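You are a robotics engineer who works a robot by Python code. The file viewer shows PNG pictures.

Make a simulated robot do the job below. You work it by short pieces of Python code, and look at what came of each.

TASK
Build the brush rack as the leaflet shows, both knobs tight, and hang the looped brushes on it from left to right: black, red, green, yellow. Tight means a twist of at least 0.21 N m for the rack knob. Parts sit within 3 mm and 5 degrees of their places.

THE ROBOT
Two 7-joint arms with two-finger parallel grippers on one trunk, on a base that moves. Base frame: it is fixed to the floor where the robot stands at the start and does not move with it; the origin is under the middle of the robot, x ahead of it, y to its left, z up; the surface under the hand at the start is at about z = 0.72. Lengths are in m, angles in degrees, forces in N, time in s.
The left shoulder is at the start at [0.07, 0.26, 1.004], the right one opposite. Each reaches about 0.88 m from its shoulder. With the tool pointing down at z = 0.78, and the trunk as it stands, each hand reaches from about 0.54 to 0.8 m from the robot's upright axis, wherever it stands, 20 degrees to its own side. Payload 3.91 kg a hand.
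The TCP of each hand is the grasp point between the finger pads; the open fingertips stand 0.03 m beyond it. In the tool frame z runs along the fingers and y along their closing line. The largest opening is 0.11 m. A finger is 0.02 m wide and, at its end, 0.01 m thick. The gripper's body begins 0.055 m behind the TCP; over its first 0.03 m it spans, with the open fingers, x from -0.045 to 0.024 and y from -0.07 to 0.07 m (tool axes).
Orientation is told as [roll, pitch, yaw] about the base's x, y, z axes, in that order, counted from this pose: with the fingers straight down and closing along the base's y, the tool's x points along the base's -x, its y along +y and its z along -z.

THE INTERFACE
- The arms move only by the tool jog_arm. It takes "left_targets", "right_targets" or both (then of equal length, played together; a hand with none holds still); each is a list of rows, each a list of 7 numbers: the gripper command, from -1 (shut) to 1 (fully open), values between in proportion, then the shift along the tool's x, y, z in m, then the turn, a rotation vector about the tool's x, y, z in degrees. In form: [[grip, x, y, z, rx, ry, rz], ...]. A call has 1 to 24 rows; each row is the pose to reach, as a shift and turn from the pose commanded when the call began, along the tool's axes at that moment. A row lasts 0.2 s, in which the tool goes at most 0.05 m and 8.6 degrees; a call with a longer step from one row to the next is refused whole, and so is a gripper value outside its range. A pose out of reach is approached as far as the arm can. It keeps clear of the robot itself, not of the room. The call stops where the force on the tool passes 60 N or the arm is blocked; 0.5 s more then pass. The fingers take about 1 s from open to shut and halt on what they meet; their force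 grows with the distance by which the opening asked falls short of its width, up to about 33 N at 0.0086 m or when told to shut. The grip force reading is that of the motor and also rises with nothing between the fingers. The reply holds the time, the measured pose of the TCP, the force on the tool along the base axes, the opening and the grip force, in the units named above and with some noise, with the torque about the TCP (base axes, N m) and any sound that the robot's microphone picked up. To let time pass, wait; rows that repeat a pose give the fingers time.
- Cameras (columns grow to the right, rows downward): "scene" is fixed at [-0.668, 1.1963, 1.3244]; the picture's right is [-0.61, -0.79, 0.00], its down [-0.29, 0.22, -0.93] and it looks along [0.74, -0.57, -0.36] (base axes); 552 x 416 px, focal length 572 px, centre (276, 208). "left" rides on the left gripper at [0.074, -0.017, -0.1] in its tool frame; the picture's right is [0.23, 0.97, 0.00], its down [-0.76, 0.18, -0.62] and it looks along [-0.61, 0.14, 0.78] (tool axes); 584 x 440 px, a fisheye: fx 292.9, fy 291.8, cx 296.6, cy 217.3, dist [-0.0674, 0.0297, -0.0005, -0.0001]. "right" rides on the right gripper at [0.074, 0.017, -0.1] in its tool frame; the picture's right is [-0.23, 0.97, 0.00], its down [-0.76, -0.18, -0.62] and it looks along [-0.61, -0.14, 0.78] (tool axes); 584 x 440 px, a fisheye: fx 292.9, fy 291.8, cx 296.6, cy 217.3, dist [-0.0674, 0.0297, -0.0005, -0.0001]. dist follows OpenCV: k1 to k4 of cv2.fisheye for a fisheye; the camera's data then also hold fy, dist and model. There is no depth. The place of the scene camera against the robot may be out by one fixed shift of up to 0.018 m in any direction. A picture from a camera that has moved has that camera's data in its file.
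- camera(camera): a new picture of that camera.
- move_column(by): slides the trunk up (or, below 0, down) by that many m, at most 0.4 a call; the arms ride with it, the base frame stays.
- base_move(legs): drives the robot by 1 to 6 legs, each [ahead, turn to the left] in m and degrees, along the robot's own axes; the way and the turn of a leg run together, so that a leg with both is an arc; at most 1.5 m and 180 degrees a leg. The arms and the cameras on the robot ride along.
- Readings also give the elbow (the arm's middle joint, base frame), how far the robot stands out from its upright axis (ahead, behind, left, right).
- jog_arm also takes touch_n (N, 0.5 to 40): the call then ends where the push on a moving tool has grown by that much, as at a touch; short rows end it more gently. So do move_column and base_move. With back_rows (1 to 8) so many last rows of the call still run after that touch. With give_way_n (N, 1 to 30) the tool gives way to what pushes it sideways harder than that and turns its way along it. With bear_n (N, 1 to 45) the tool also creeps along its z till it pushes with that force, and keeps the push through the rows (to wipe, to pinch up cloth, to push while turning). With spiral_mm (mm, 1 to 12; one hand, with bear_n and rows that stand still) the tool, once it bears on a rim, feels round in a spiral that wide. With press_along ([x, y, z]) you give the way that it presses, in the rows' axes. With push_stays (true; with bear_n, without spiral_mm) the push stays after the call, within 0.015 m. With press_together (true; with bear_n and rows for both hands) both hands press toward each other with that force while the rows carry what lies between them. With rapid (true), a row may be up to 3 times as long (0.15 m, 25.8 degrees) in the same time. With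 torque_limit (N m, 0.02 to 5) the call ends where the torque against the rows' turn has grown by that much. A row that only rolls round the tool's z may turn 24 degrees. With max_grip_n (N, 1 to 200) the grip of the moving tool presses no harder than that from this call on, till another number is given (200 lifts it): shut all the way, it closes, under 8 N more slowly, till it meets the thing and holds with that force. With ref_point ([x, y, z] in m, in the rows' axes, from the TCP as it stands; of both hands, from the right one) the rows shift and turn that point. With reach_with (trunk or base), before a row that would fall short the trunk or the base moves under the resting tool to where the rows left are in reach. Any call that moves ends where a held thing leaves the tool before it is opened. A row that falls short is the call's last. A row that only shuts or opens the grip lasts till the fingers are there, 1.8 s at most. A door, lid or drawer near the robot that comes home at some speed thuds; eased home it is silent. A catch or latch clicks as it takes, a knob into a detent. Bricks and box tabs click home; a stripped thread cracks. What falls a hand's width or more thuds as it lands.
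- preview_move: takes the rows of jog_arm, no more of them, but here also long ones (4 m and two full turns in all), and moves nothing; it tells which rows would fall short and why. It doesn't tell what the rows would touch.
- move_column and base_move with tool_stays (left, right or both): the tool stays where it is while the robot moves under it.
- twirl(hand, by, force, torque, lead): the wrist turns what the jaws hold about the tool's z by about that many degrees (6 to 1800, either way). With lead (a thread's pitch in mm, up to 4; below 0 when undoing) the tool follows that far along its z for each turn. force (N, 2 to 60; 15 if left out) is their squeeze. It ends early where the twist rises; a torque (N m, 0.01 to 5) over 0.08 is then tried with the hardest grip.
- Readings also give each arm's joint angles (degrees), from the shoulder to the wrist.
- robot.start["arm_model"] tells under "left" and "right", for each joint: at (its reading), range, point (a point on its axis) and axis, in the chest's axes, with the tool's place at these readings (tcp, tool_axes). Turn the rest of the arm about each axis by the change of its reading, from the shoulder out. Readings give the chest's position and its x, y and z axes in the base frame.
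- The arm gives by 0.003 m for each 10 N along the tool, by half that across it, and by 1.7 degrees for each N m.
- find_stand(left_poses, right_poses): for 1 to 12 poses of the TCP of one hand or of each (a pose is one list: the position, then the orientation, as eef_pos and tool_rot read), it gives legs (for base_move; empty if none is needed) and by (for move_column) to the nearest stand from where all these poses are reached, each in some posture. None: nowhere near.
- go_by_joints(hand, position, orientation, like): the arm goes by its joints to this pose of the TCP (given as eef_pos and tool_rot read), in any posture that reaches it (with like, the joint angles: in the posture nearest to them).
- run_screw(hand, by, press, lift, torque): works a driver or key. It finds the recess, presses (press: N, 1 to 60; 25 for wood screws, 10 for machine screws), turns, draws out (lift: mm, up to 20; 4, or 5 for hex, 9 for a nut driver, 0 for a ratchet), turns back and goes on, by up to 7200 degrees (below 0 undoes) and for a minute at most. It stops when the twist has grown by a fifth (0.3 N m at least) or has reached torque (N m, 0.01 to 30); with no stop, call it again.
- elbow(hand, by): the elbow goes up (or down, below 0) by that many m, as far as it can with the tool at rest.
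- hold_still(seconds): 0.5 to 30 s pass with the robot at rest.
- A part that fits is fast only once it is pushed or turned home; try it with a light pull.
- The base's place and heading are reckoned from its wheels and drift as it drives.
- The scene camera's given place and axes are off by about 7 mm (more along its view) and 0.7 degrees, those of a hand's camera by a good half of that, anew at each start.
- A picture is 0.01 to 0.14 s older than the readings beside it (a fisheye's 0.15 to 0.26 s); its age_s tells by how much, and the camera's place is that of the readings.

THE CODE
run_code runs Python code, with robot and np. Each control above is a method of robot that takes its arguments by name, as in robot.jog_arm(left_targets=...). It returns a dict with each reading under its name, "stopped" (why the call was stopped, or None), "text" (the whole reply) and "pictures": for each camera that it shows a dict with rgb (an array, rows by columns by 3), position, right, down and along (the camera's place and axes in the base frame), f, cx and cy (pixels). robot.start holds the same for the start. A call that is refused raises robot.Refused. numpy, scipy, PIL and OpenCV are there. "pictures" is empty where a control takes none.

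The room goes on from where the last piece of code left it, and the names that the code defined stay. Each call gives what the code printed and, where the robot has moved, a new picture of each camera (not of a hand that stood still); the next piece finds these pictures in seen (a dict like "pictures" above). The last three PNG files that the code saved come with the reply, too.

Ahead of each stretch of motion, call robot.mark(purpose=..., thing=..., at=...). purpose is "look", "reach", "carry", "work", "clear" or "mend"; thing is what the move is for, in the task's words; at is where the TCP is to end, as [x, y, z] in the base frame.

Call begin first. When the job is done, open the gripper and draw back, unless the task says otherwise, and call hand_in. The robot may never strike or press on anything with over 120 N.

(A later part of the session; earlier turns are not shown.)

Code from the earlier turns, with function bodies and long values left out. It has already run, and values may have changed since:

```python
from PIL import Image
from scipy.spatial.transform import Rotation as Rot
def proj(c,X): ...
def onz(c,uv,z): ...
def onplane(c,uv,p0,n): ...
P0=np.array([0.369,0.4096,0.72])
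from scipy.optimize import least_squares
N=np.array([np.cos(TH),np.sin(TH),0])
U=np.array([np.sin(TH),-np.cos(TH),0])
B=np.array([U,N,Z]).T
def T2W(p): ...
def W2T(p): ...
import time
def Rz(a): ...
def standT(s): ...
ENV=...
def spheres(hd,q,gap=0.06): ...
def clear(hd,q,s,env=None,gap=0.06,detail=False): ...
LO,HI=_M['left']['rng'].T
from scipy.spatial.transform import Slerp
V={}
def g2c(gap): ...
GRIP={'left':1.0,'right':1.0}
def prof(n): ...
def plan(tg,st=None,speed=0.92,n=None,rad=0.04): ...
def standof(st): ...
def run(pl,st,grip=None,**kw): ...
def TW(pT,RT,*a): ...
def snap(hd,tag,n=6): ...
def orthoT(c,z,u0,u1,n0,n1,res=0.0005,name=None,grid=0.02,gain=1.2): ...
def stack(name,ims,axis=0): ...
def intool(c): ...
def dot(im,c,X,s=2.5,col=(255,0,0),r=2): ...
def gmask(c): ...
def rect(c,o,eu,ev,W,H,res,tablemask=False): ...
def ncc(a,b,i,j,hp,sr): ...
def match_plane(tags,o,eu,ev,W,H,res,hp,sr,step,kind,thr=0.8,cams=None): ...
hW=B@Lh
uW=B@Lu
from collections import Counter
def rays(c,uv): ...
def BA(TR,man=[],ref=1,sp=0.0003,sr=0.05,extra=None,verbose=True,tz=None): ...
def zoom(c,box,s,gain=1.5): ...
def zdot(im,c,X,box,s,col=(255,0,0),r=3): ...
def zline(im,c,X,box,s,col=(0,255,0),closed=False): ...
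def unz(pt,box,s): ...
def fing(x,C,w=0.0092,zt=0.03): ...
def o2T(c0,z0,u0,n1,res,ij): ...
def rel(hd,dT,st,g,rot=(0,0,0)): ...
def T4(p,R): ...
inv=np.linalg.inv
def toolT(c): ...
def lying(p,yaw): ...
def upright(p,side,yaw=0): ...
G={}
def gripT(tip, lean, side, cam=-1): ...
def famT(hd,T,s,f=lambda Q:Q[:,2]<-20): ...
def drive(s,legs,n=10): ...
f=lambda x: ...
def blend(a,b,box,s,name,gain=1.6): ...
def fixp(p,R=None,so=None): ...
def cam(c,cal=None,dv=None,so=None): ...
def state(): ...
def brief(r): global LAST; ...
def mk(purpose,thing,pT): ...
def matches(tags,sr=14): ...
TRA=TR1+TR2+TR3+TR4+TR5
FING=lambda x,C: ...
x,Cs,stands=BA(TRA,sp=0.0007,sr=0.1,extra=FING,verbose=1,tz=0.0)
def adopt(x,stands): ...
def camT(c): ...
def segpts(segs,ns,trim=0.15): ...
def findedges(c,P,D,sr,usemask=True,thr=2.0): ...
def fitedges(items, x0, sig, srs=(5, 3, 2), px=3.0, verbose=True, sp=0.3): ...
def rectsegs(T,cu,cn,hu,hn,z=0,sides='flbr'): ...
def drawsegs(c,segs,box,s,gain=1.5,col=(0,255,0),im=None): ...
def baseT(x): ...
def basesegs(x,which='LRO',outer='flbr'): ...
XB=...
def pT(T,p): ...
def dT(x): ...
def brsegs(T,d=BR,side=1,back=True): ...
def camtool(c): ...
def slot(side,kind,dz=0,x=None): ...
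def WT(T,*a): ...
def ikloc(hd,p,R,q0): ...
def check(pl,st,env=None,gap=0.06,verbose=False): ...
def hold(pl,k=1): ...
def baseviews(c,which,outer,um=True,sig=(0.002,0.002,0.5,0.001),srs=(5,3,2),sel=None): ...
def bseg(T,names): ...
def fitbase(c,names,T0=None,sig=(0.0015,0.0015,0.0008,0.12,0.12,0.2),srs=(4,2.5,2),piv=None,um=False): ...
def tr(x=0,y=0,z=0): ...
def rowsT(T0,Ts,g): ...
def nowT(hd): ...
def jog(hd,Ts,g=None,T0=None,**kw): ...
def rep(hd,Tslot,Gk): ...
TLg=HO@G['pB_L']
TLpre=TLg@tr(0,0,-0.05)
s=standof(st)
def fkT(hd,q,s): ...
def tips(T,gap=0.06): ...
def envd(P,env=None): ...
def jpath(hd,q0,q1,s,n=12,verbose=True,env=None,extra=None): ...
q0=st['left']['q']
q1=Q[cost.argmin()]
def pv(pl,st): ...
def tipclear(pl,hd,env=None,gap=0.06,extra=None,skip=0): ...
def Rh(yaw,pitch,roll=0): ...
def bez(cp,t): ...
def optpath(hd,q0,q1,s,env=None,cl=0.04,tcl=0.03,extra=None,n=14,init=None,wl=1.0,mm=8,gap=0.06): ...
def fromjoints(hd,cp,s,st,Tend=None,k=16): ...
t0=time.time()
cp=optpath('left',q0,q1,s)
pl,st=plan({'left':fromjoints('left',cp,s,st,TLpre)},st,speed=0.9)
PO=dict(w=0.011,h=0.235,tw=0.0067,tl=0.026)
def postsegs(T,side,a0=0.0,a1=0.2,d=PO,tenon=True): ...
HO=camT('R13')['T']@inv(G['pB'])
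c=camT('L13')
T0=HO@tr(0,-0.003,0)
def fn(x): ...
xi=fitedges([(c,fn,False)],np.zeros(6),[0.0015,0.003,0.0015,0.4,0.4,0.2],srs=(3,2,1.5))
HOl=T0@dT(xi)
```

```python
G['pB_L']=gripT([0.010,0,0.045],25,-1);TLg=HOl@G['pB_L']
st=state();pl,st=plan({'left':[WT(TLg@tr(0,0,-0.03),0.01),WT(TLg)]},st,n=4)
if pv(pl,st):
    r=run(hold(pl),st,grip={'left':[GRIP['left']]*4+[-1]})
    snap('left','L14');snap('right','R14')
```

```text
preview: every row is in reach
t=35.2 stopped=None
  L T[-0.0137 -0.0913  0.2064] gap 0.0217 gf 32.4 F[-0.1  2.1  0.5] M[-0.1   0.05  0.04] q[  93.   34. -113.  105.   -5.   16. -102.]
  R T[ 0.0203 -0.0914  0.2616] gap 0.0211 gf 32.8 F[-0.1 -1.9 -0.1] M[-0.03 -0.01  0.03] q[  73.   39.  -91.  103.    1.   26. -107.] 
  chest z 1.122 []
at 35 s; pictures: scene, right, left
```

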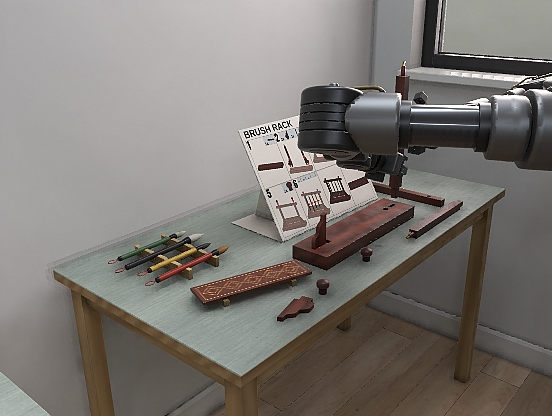

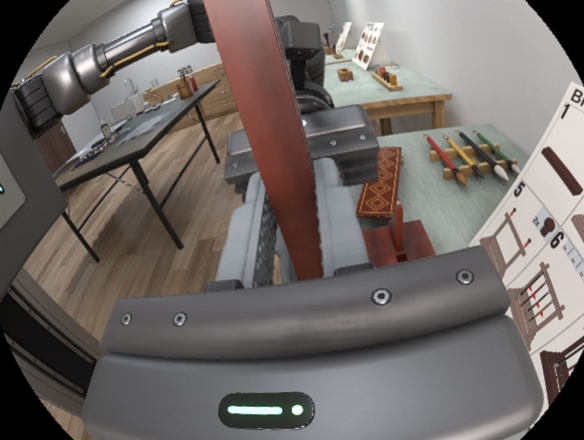

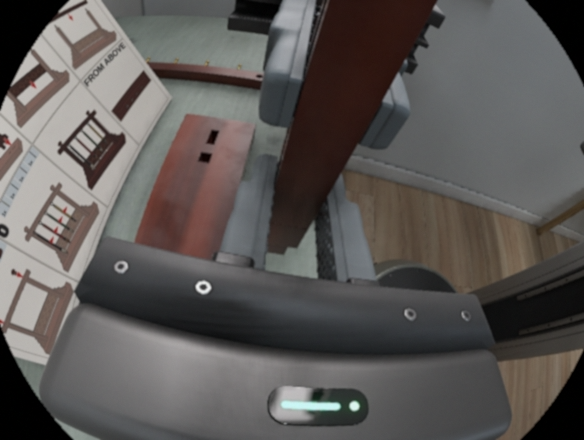

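```python
ENV.pop('rpost',None)
ENV['rail']=((0.33,0.106,0.012),(0.012,0.168,0.012),None);ENV['postA']=((0.22,-0.114,0.011),(0.145,0.011,0.011),None)
st=state();TR0=toolT(st['right']);TL0=toolT(st['left'])
TRw=T4([0.28,-0.05,0.18],Rh(90,52))
TLp=slot('R','post',0.026+0.012)@G['pB_L']
plR,_=plan({'right':[WT(TR0@tr(0,0,-0.07),0.03),TW([0.21,-0.08,0.25],Rh(90,22),0.08),WT(TRw)]},st,speed=0.9)
Tm=slot('R','post',0.075)@G['pB_L'];Tm[:3,3]+=[-0.02,-0.02,0];Tm[:3,:3]=Rz(-12)@Tm[:3,:3]
plL,_=plan({'left':[WT(Tm,0.05),WT(TLp)]},st,speed=0.9)
def join(pls,delays,st):
    n=max(len(p[0])+delays.get(hd,0) for hd,p in pls.items());out={}
    for hd,(P,R) in pls.items():
        d=delays.get(hd,0);e=n-d-len(P)
        out[hd]=(np.r_[np.repeat([st[hd]['p']],d,0),P,np.repeat(P[-1:],e,0)],np.r_[np.repeat([st[hd]['R']],d,0),R,np.repeat(R[-1:],e,0)])
    return out
pl=join({**plL,**plR},{'left':2},st);check(pl,st);pv(pl,st)
def mutual(pl,st,extraL=None,extraR=None):
    s=standof(st);t,Rs=standT(s);q={hd:st[hd]['q'].copy() for hd in('left','right')};w=[]
    for i in range(len(next(iter(pl.values()))[0])):
        S={}
        for hd,ex in(('left',extraL),('right',extraR)):
            if hd in pl:q[hd],_=ikloc(hd,Rs.T@(W2T(pl[hd][0][i])-t),Rs.T@B.T@pl[hd][1][i],q[hd])
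            a=spheres(hd,q[hd]);a[:,:3]=t+a[:,:3]@Rs.T;T=fkT(hd,q[hd],s);a=np.r_[a,np.c_[tips(T,0.045),np.full(8,0.005)]]
            if ex is not None:a=np.r_[a,[np.r_[pT(T,e[:3]),e[3]] for e in ex]]
            S[hd]=a
        w.append((np.linalg.norm(S['left'][:,None,:3]-S['right'][None,:,:3],axis=2)-S['left'][:,None,3]-S['right'][None,:,3]).min())
    print('  hand to hand',np.round(w,3))
exP=[np.r_[pT(inv(G['pB_L']),(0,0,a)),0.013] for a in np.arange(-0.02,0.27,0.02)]
mutual(pl,st,exP);tipclear(pl,'left',extra=[e[:3] for e in exP])
```

```text
left rows 16 min margin 13 max step 14 clear 0.088 base/11 row 15 bad [] end q [ 67. -10. -87.  78. -45. -88. -48.]
right rows 16 min margin 30 max step 8 clear 0.103 rwall/3 row 4 bad [] end q [ 104.   48. -117.   90.  -44.   36. -128.]
preview: every row is in reach
  hand to hand [0.01  0.031 0.067 0.096 0.115 0.123 0.128 0.134 0.137 0.133 0.121 0.111 0.102 0.083 0.066 0.059]
  tips 0.018 base row 15
at 35 s; pictures: scene
```

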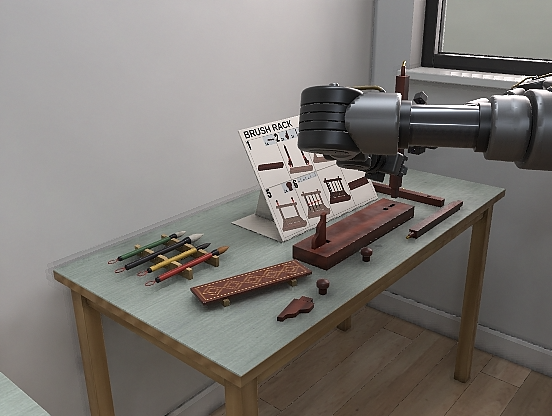

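```python
mk('clear','post (right hand lets go)',TRw[:3,3])
r=robot.jog_arm(right_targets=[[g2c(0.046),0,0,0,0,0,0]]);brief(r);GRIP['right']=g2c(0.046)
mk('carry','right post into the base',(slot('R','post')@G['pB_L'])[:3,3])
r=run(hold(pl),st)
snap('left','L15');snap('right','R15')
c=camT('L15');cr=camT('R15');Tp=c['T']@inv(G['pB_L'])
Image.fromarray(drawsegs(c,basesegs(XB)+postsegs(Tp,-1),(200,100,440,300),5,2.2)).save('a.png')
Image.fromarray(drawsegs(cr,basesegs(XB)+postsegs(Tp@T4([0,0,0],Rz(-90)),1),(180,0,420,200),5,2.2)).save('b.png')
```

```text
t=36.0 stopped=None
  L T[-0.0118 -0.0933  0.206 ] gap 0.0217 gf 33.0 F[-0.3  0.1 -0.1] M[-0.    0.03  0.  ] q[  93.   34. -114.  105.   -5.   16. -102.]
  R T[ 0.0204 -0.0909  0.2613] gap 0.0462 gf 0.0 F[-1.3  0.3 -0.6] M[ 0.01 -0.03 -0.03] q[  73.   39.  -91.  103.    1.   26. -107.] 
  chest z 1.122 []
t=39.8 stopped=None
  L T[ 0.133  -0.0174  0.131 ] gap 0.0217 gf 33.3 F[-0.9  0.  -0.4] M[0.01 0.01 0.01] q[ 67. -10. -87.  79. -41. -88. -52.]
  R T[ 0.28   -0.0501  0.1808] gap 0.0462 gf 0.0 F[ 0.3 -0.1  0.4] M[-0.03  0.06 -0.04] q[ 104.   49. -117.   91.  -44.   36. -127.] 
  chest z 1.121 []
at 40 s; pictures: scene, right, left, a.png, b.png
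```

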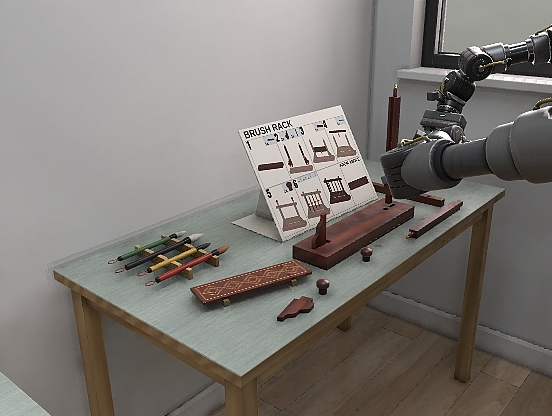

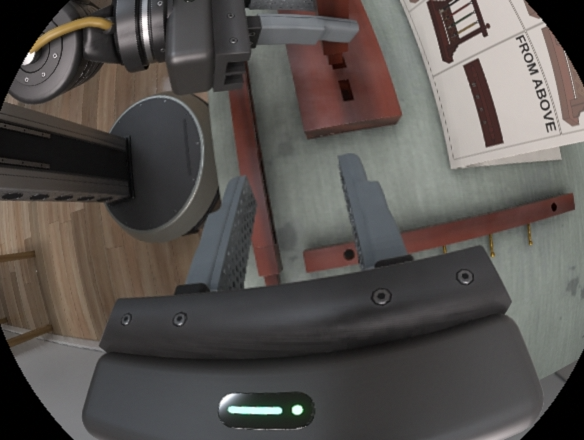

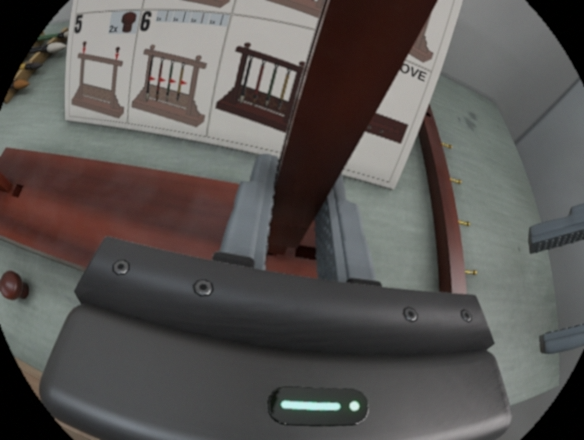

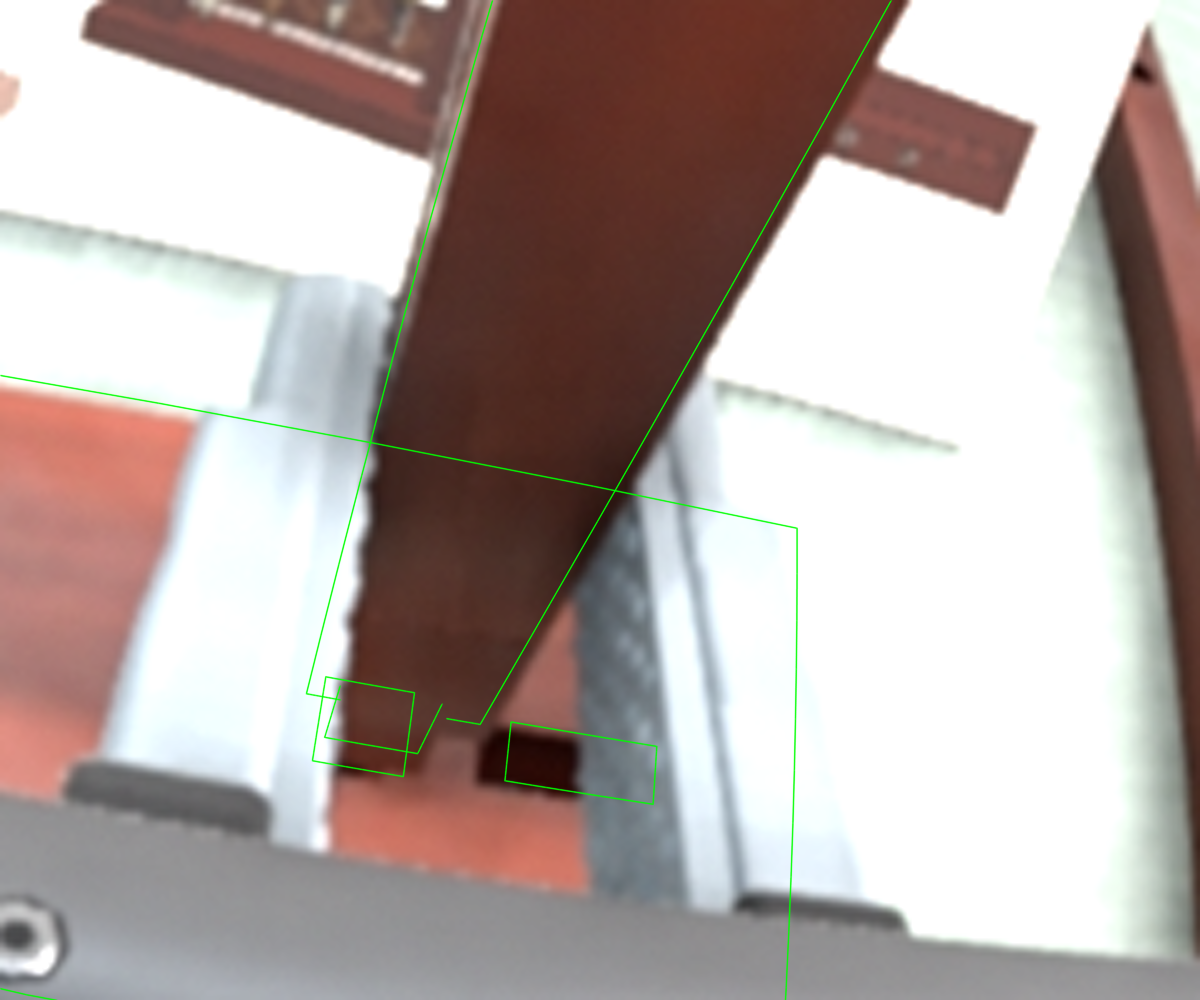

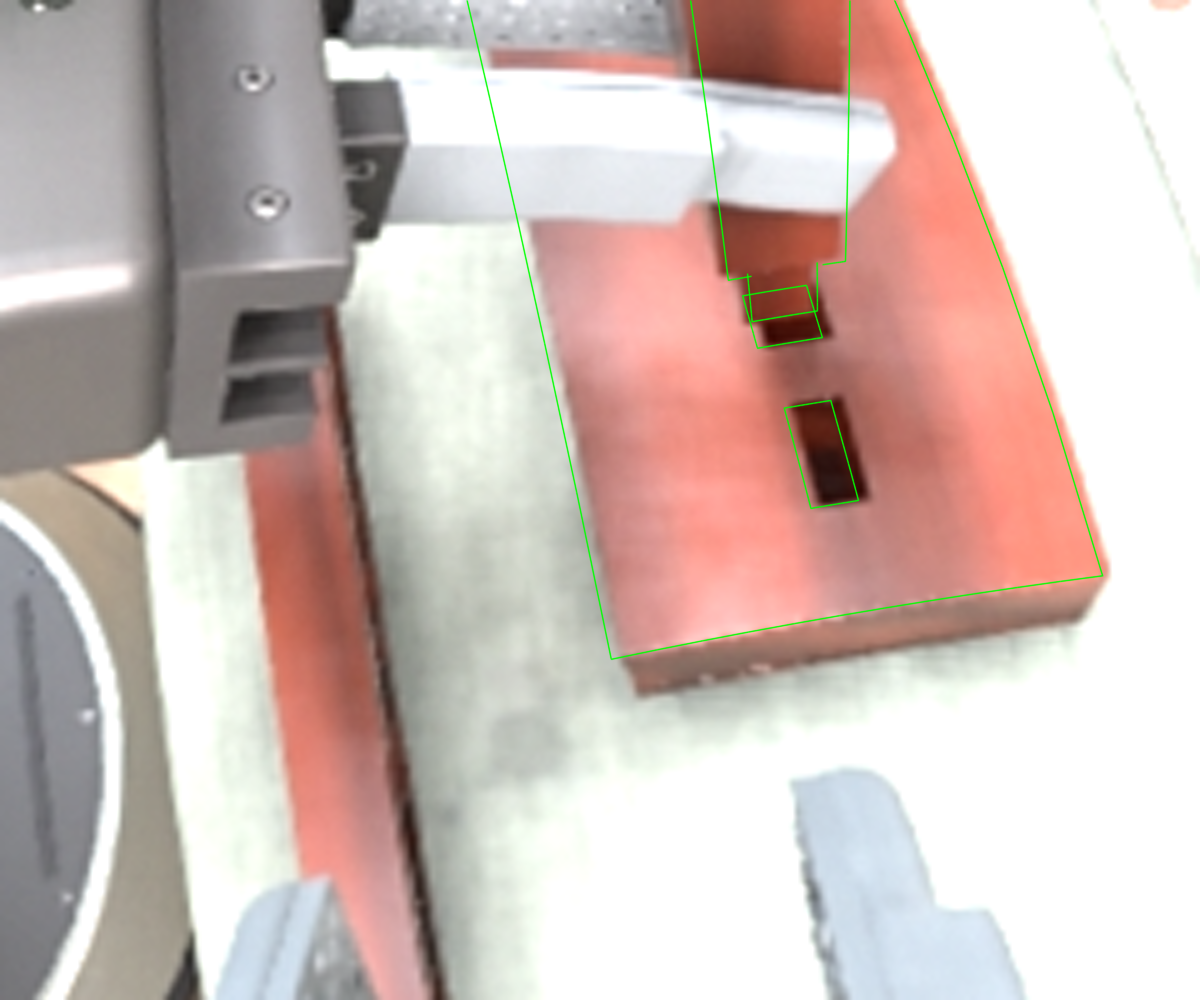

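```python
def locbase(c,names,x0=np.zeros(6),sig=(0.003,0.003,0.002,0.3,0.3,0.3),srs=(5,3,2),um=False,show=None):
    # returns the camera moved so that the base model fits
    T0=baseT(XB);Pv=T4(c['position'],np.eye(3));f=lambda x:Pv@dT(x)@inv(Pv)
    x=fitedges([(c,lambda x:bseg(f(x)@T0,names),um)],x0,sig,srs);return movecam(c,inv(f(x)))
def movecam(c,E):
    d=dict(c);d['position']=pT(E,c['position'])
    for k in('right','down','along'):d[k]=E[:3,:3]@c[k]
    if 'T' in c:d['T']=E@c['T']
    d['E']=E@c.get('E',np.eye(4));return d
nL=[('b',-0.2,0.085),('f',-0.14,0.0),('l',0.0,0.05),'pLf','pLr','pLb','bRl',('F',-0.14,-0.03)]
cL=locbase(c,nL,[-0.004,-0.001,0,0,0,0])
nR=[('r',-0.05,0.05),('b',0.07,0.2),('f',0.11,0.2),'pRr']+['bR'+s for s in'flbr']
cR=locbase(cr,nR,[0,0.0015,0,0,0,0])
Tp=cL['T']@inv(G['pB_L'])
def sgs(T,L):return [(pT(T,a),pT(T,b)) for a,b in L]
w=0.011;tw=0.0067;tl=0.026
sL=[((-w,w,0.085),(-w,w,0.15)),((-w,-w,0.06),(-w,-w,0.15)),((-w,-w,0.0),(-w,-w,0.03)),((-tw,-tw,-0.01),(-tw,-tw,-tl)),((-tw,tw*0.5,-tl),(-tw,-tw,-tl))]
sR=[((-w,-w,0.0),(-w,-w,0.022)),((w,-w,0.0),(w,-w,0.022)),((-w,-w,0.065),(-w,-w,0.085)),((w,-w,0.06),(w,-w,0.085)),((-tw,-tw,-0.008),(-tw,-tw,-tl)),((-tw,-tw,-tl),(tw,-tw,-tl)),((-w,-w,0),(w,-w,0))]
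xi=fitedges([(cL,lambda x:sgs(Tp@dT(x),sL),False),(cR,lambda x:sgs(Tp@dT(x),sR),False)],[0,-0.0008,0,0,0,0],[0.0015,0.001,0.002,0.4,0.7,0.3],srs=(3,2,1.5));Tp2=Tp@dT(xi)
E=inv(slot('R','post'))@Tp2;print('post in slot',E[:3,3]*1e3,Rot.from_matrix(E[:3,:3]).as_rotvec(degrees=True))
Image.fromarray(drawsegs(cL,bseg(baseT(XB),nL+['pRf','bRf'])+sgs(Tp2,sL),(0,0,440,300),3.5,2.2)).save('a.png') if False else None
Image.fromarray(drawsegs(cL,bseg(baseT(XB),nL+['pRf','bRf'])+sgs(Tp2,sL),(0,0,440,300),3,2.2)).save('a.png')
Image.fromarray(drawsegs(cR,bseg(baseT(XB),nR)+sgs(Tp2,sR),(270,0,420,150),7,1.8)).save('b.png')
```

```text
x [-0.004   0.0017 -0.0015 -0.5556 -0.0443 -0.0444] 
+- [0.001  0.0009 0.0008 0.1965 0.2038 0.1242] [(78, 0.15)]
x [ 0.0011  0.0022  0.0008 -0.0476  0.0811  0.0548] 
+- [0.0011 0.0013 0.0008 0.2569 0.239  0.1629] [(87, 0.14)]
x [-0.0008 -0.0012 -0.0046 -0.3995 -0.3596  0.026 ] 
+- [0.0002 0.0001 0.0004 0.0531 0.1288 0.2949] [(47, 0.08), (8, 0.1)]
post in slot [-1.8664 -5.4902 36.4492] [-0.3377 -1.1799  0.0706]
at 40 s; pictures: a.png, b.png
```

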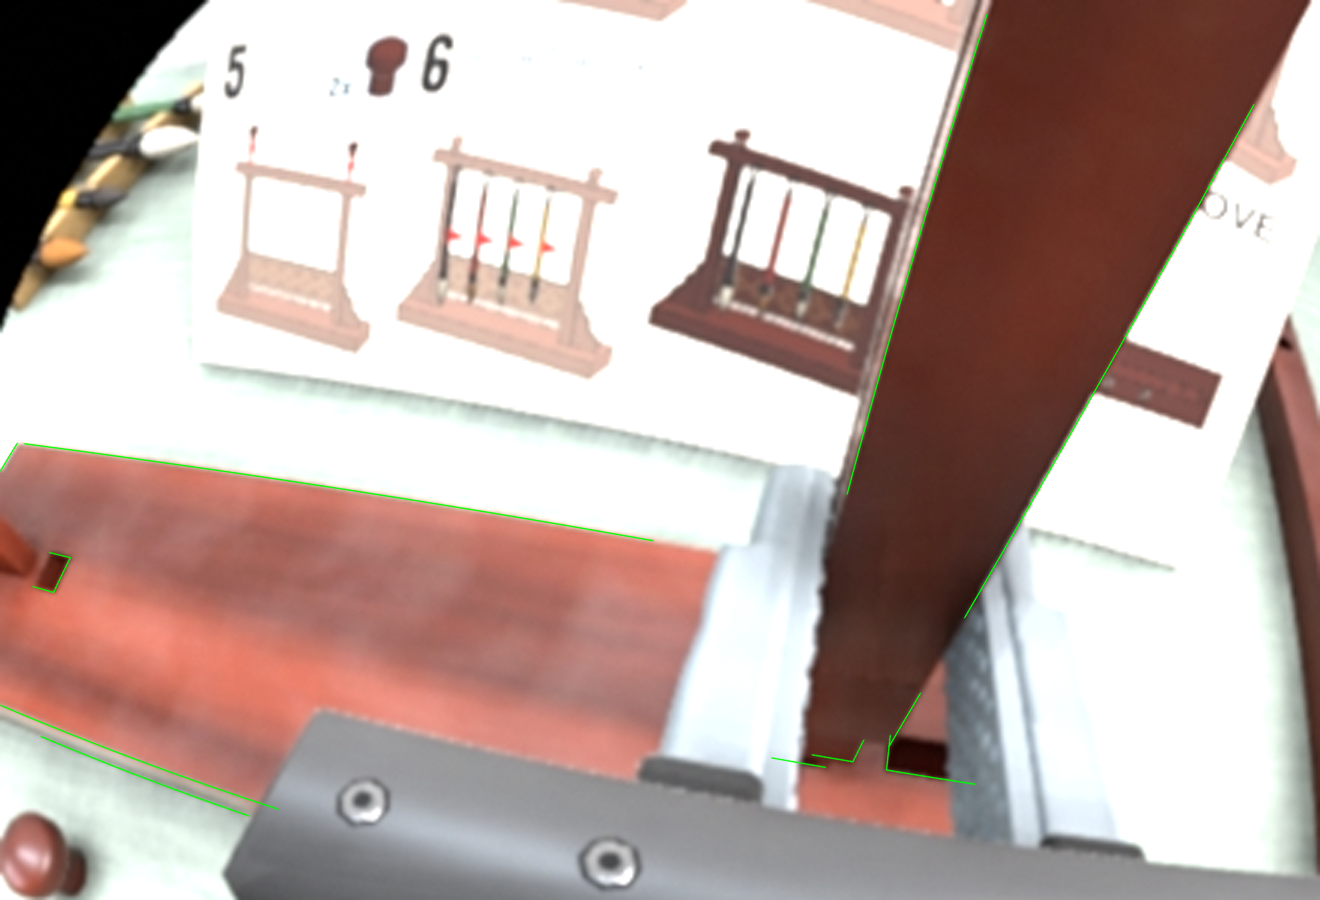

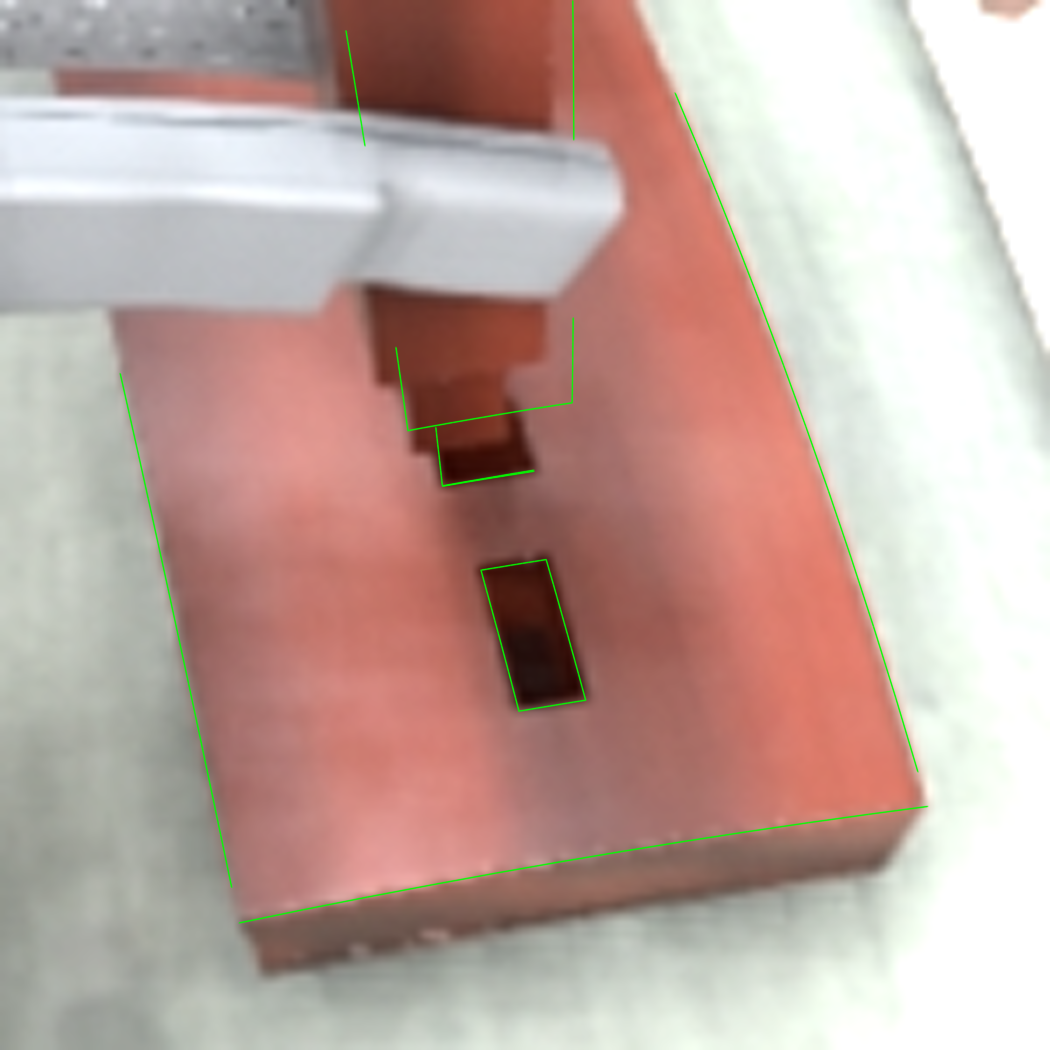

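```python
REF={t:Cs[t] for t in('L0','R0','R2','R8','L8','R7','L7')};NL=np.cross(hW,uW);XL=x if False else None
xBA,Cs,stands=BA(TRA,sp=0.0007,sr=0.1,extra=FING,verbose=0,tz=0.0);REF={t:Cs[t] for t in REF}
LEAFP=(P0+hW*0.2+uW*0.15+NL*xBA[13],NL+hW*xBA[14]+uW*xBA[15]);TABZ=0.72+xBA[12]
def texpts(tag,c=None,refs=('R0','R2','L0','L8','R8')):
    c=cam(tag) if c is None else c;out=[]
    for kind,args in(('leaf',(P0+uW*0.31-hW*0.01,hW,-uW,450,320,0.001,12,10,12,'leaf',0.85)),('table',(T2W([-0.66,0.47,0]),U,-N,1280,660,0.001,18,10,14,'table',0.8))):
        for k in match_plane([tag]+list(refs),*args,cams={tag:c,**{t:REF[t] for t in refs}}):
            o=dict(k['obs'])
            if tag not in o:continue
            X=np.mean([onplane(REF[t],u,*LEAFP) if kind=='leaf' else onz(REF[t],u,TABZ) for t,u in o.items() if t!=tag],0);out.append((kind,W2T(X),o[tag]))
    return out
def locate(tag,names=(),x0=np.zeros(6),srs=(4,2.5,2),tex=True,Tb=None):
    c=camT(tag);Pv=T4(c['position'],np.eye(3));f=lambda x:Pv@dT(x)@inv(Pv);tp=texpts(tag) if tex else [];sig=np.array((0.004,0.004,0.003,0.5,0.5,0.5));Tb=baseT(XB) if Tb is None else Tb
    X=np.array([a[1] for a in tp]).reshape(-1,3);uv=np.array([a[2] for a in tp]).reshape(-1,2);kinds=np.array([a[0] for a in tp]);wt=np.array([1/max(1,((kinds==k).sum()/15)**0.5) for k in kinds])/0.5
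    def rtex(x):
        E=f(x);return ((proj(c,X@E[:3,:3].T+E[:3,3])-uv)*wt[:,None]).ravel()
    rob=lambda r:np.sign(r)*np.sqrt(2*np.log1p(r*r/2));x=np.array(x0,float)
    if len(tp)>15:x=least_squares(lambda x:np.r_[rob(rtex(x)),x/sig],x,x_scale=sig).x
    x1=x.copy()
    for sr in(srs if len(names) else ()):
        sg=bseg(f(x)@Tb,names);ns=[int(np.clip(np.linalg.norm(proj(c,a)-proj(c,b))/3,2,25)) for a,b in sg];e,nr,ok=findedges(c,*segpts(sg,ns),sr,False);w=np.repeat(np.minimum(1,np.sqrt(5/np.array(ns))),ns)/0.3
        red=lambda x:(((proj(c,segpts(bseg(f(x)@Tb,names),ns)[0])-e)*nr).sum(1)*w)[ok]
        x=least_squares(lambda x:np.r_[rob(rtex(x)),rob(red(x)),x/sig],x,x_scale=sig).x
    print(tag,dict(Counter(kinds.tolist())),'tex only',(x1*[1e3,1e3,1e3,1,1,1]).round(2),'all',(x*[1e3,1e3,1e3,1,1,1]).round(2),'res tex %.2f'%(np.median(np.abs(rtex(x)/np.repeat(wt,2))) if len(tp) else -1),'edge %.2f'%(np.median(np.abs(red(x)/w[ok])) if len(names) else -1))
    return movecam(c,inv(f(x)))
cL=locate('L15',nL[:-1]);cR=locate('R15',nR)
Tp=cL['T']@inv(G['pB_L']);print((inv(slot('R','post'))@Tp)[:3,3])
bx=(270,0,420,150)
pts={(-w,-w,0):(377,384),(w,-w,0):(545,360),(-tw,-tw,-tl):(416,453),(tw,-tw,-tl):(510,440)}
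ptsL={(-tw,-tw,-tl):unz((420,768),(200,100),5),(-w,-w,0):unz((487,733),(200,100),5)}
def res(x):
    T=Tp@dT(x);return np.r_[np.concatenate([proj(cR,pT(T,k))-unz(v,bx,7) for k,v in pts.items()]+[proj(cL,pT(T,k))-v for k,v in ptsL.items()])/0.5,x/[0.003,0.001,0.003,0.4,1,0.3]]
x0=least_squares(res,np.zeros(6),x_scale=[1e-3]*3+[1]*3).x;print(x0,res(x0).round(1))
xi=fitedges([(cL,lambda x:sgs(Tp@dT(x),sL),False),(cR,lambda x:sgs(Tp@dT(x),sR),False)],x0,[0.002,0.001,0.002,0.4,1.0,0.3],srs=(3,2,1.5));Tp2=Tp@dT(xi)
E=inv(slot('R','post'))@Tp2;print('post in slot',E[:3,3]*1e3,Rot.from_matrix(E[:3,:3]).as_rotvec(degrees=True))
Image.fromarray(drawsegs(cL,bseg(baseT(XB),nL+['pRf','bRf'])+sgs(Tp2,sL),(200,100,440,300),5,2.2)).save('a.png')
Image.fromarray(drawsegs(cR,bseg(baseT(XB),nR)+sgs(Tp2,sR),bx,7,1.8)).save('b.png')
```

```text
L15 {'leaf': 195, 'table': 78} tex only [-3.11  0.72 -3.05 -0.17  0.1   0.01] all [-3.29  0.93 -2.77 -0.24  0.09 -0.01] res tex 0.11 edge 0.11
R15 {'leaf': 85, 'table': 33} tex only [-0.05  2.21  0.1  -0.06 -0.05 -0.01] all [ 0.36  2.42  0.36 -0.1  -0.    0.03] res tex 0.14 edge 0.16
[-0.0013 -0.004   0.0419]
[-0.0034 -0.0002  0.0046 -0.2897  0.6042 -0.0341] [ 0.9  1.2  1.4  0.4 -0.6 -0.9 -0.5 -1.6  0.5 -0.5 -0.5  1.3 -1.1 -0.2  1.5 -0.7  0.6 -0.1]
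x [-0.004   0.      0.0033  0.1038  0.8723  0.1537] 
+- [0.0001 0.0001 0.0003 0.0498 0.108  0.2905] [(45, 0.21), (23, 0.32)]
post in slot [-5.261  -3.9512 45.1991] [0.0265 0.3674 0.1655]
at 40 s; pictures: a.png, b.png
```

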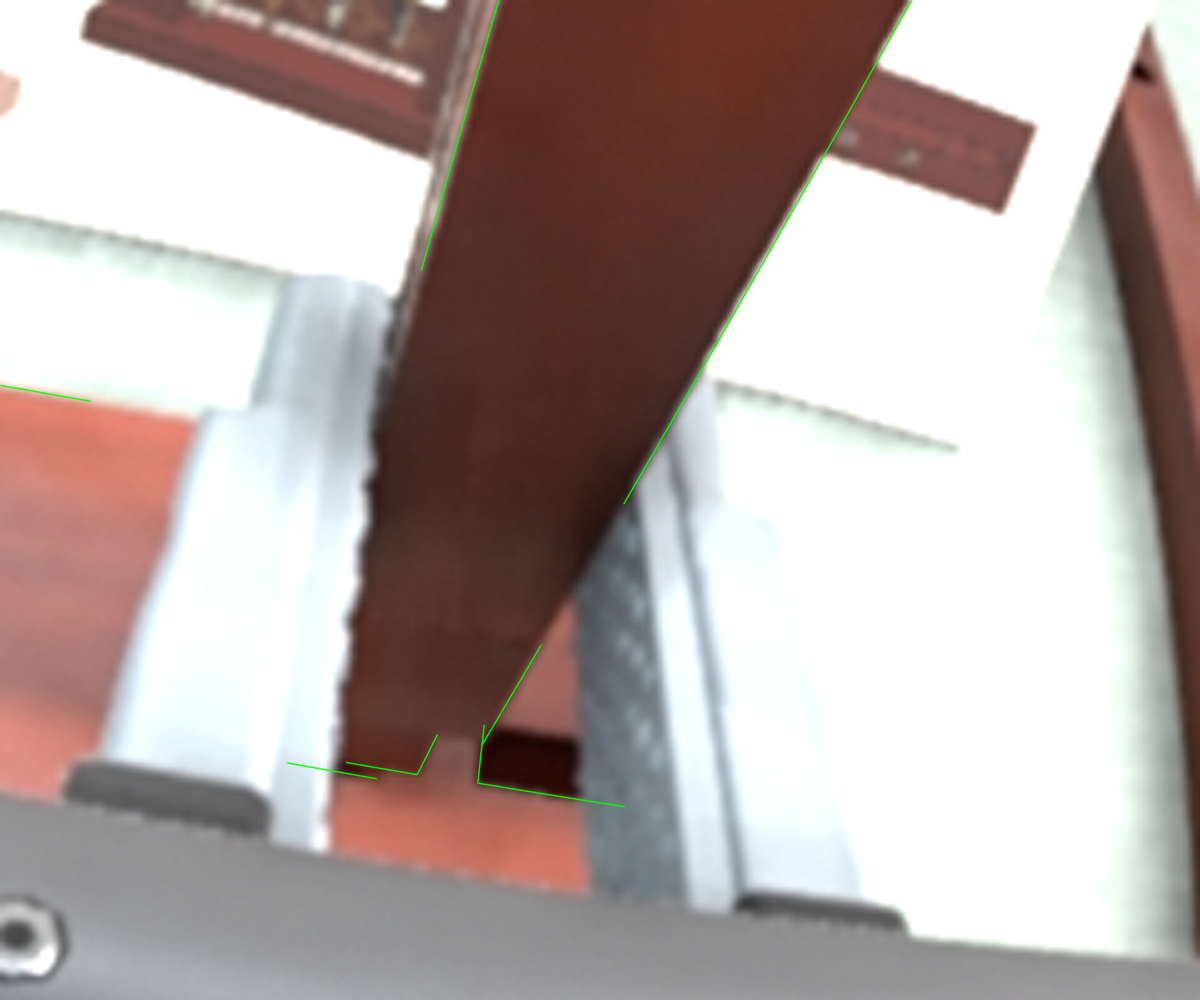

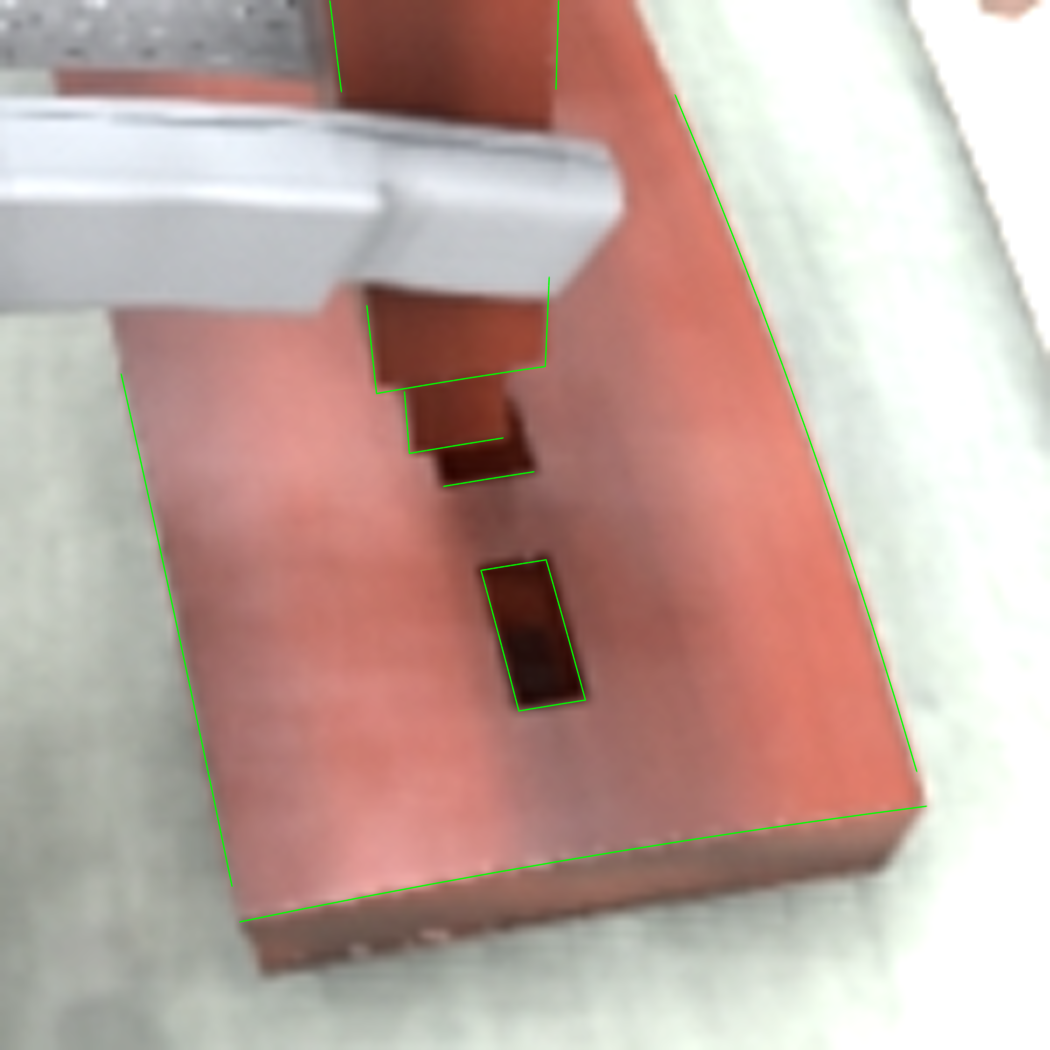

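```python
G['pB_L']=inv(Tp2)@cL['T']
def servo(hd,Tcur,Ts,g=None,**kw):
    # Tcur: where the tool truly is; Ts: where it is to go (same frame)
    g=GRIP[hd] if g is None else g
    r=robot.jog_arm(**{hd+'_targets':rowsT(Tcur,Ts,g)},**kw);GRIP[hd]=float(np.atleast_1d(g)[-1]);brief(r);return r
def lerpT(A,Bm,t):return T4(A[:3,3]*(1-t)+Bm[:3,3]*t,Slerp([0,1],Rot.from_matrix([A[:3,:3],Bm[:3,:3]]))(t).as_matrix())
Tt=slot('R','post',0.030)@G['pB_L']
r=servo('left',cL['T'],[lerpT(cL['T'],Tt,0.7),Tt,Tt])
snap('left','L16');snap('right','R16')
cL=locate('L16',nL[:-1]);cR=locate('R16',nR)
Tp=cL['T']@inv(G['pB_L']);print((inv(slot('R','post'))@Tp)[:3,3])
xi=fitedges([(cL,lambda x:sgs(Tp@dT(x),sL),False),(cR,lambda x:sgs(Tp@dT(x),sR),False)],np.zeros(6),[0.001,0.001,0.001,0.2,0.3,0.3],srs=(3,2,1.5));Tp2=Tp@dT(xi)
E=inv(slot('R','post'))@Tp2;print('post in slot',E[:3,3]*1e3,Rot.from_matrix(E[:3,:3]).as_rotvec(degrees=True))
bx=(300,10,380,110);bl=(240,200,340,280)
stack('a.png',[drawsegs(cR,bseg(baseT(XB),['pR'+s for s in'flbr'])+sgs(Tp2,sR),bx,9,2.2),zoom(cR,bx,9,2.2)],1)
stack('b.png',[drawsegs(cL,bseg(baseT(XB),['pR'+s for s in'flbr']+['bRl'])+sgs(Tp2,sL),bl,8,2.6),zoom(cL,bl,8,2.6)],1)
```

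```text
t=40.6 stopped=None
  L T[ 0.1309 -0.0121  0.116 ] gap 0.0217 gf 33.2 F[ 1.   0.3 -0.5] M[-0.02  0.01 -0.01] q[ 68. -10. -92.  77. -39. -86. -50.]
  R T[ 0.2801 -0.0502  0.1807] gap 0.0462 gf 0.1 F[-0.2 -0.1  0.3] M[-0.03 -0.01  0.  ] q[ 104.   49. -117.   91.  -44.   36. -127.] 
  chest z 1.121 []
L16 {'leaf': 178, 'table': 236} tex only [-2.39  0.55 -3.73  0.23 -0.31  0.13] all [-2.4   0.83 -3.38  0.14 -0.3   0.13] res tex 0.12 edge 0.13
R16 {'leaf': 84, 'table': 34} tex only [ 0.31  2.    0.11 -0.04 -0.04 -0.02] all [ 0.76  2.    0.26 -0.05  0.02  0.01] res tex 0.16 edge 0.17
[-0.0008  0.0001  0.0318]
x [-0.001   0.0003 -0.0011  0.1417  0.4773  0.1987] 
+- [0.0001 0.0001 0.0003 0.0461 0.0837 0.2828] [(50, 0.21), (21, 0.24)]
post in slot [-1.8407  0.4698 30.742 ] [0.1297 0.8349 0.2585]
at 41 s; pictures: scene, left, a.png, b.png
```

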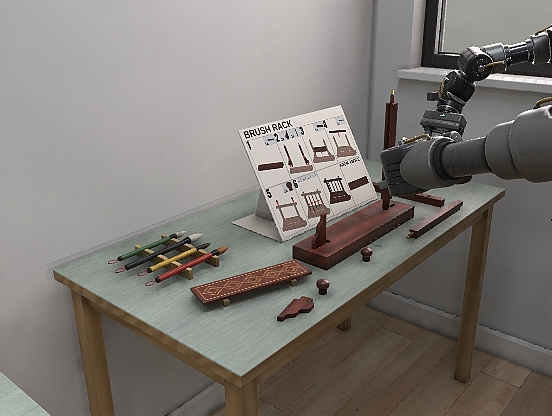

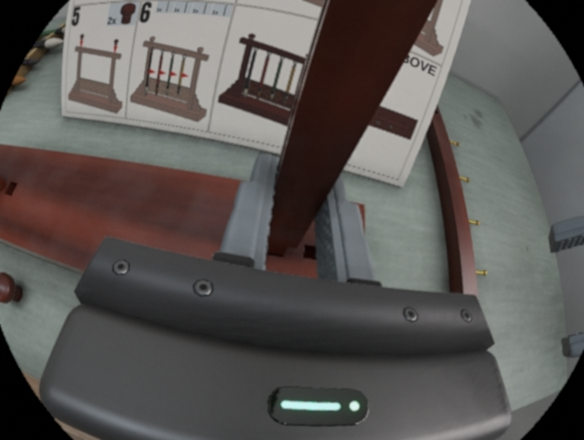

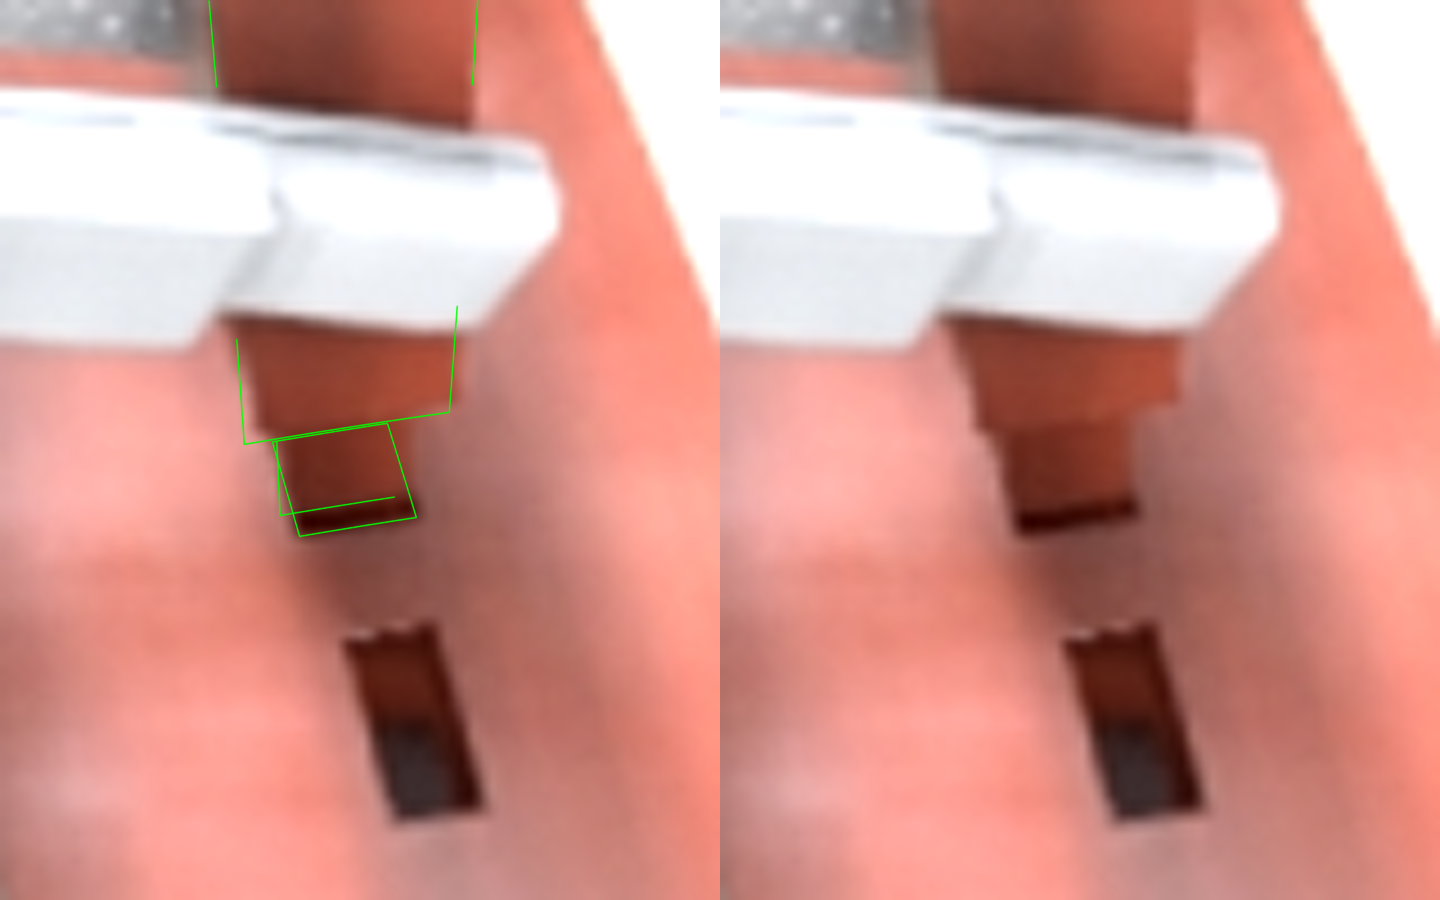

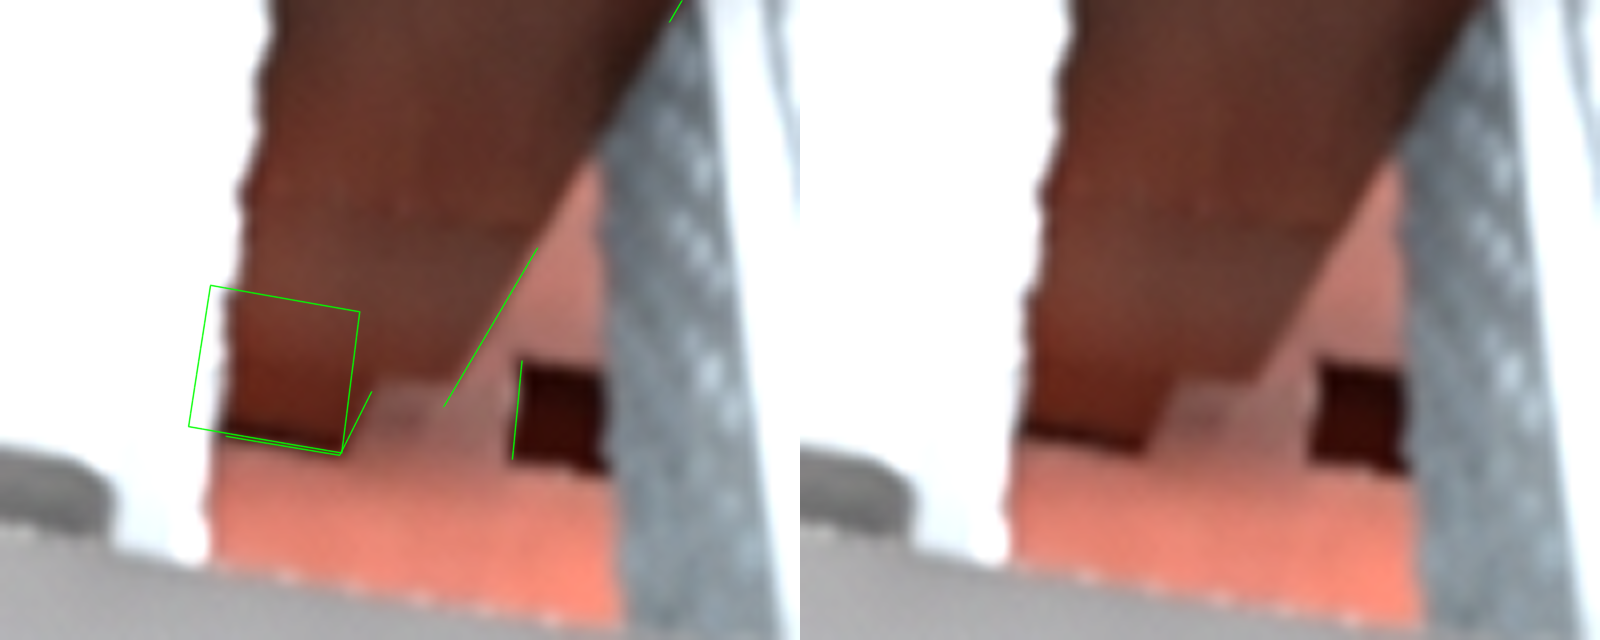

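```python
Tcur=slot('R','post')@dT([-0.0008,0.0003,0.0305,0.1,0.3,0.15])@G['pB_L']
SL=slot('R','post')
mk('work','right post into its mortise',(SL@G['pB_L'])[:3,3])
T0=nowT('left')
r=servo('left',Tcur,[SL@tr(0,0,a*1e-3)@G['pB_L'] for a in(29.5,27.5,26,24.5,23,21,18,14,10,6,3.5,2,0.5,-1,-2.5,-4,-5.5)],touch_n=7)
print('moved',(nowT('left')[:3,3]-T0[:3,3])*1e3)
snap('left','L17');snap('right','R17')
stack('a.png',[zoom(V['R17'],(290,0,390,110),7,2.0),zoom(V['L17'],(240,170,340,280),7,2.6)],1)
```

```text
t=44.3 stopped=stopped in row 16 (left hand): the force on the tool changed by as much as was asked; the commanded pose now lies on the row's line, as far along as the tool got
  L T[ 0.1303 -0.0124  0.0853] gap 0.0217 gf 33.0 F[ 0.5 -0.6  0.4] M[-0.01  0.09  0.01] q[ 68. -11. -98.  74. -35. -83. -47.]
  R T[ 0.28   -0.0504  0.181 ] gap 0.0462 gf 0.0 F[ 0.4  0.  -0.5] M[ 0.03 -0.02 -0.01] q[ 104.   49. -117.   91.  -44.   36. -127.] 
  chest z 1.121 []
moved [  0.4314   1.1362 -29.9085]
at 44 s; pictures: scene, left, a.png
```

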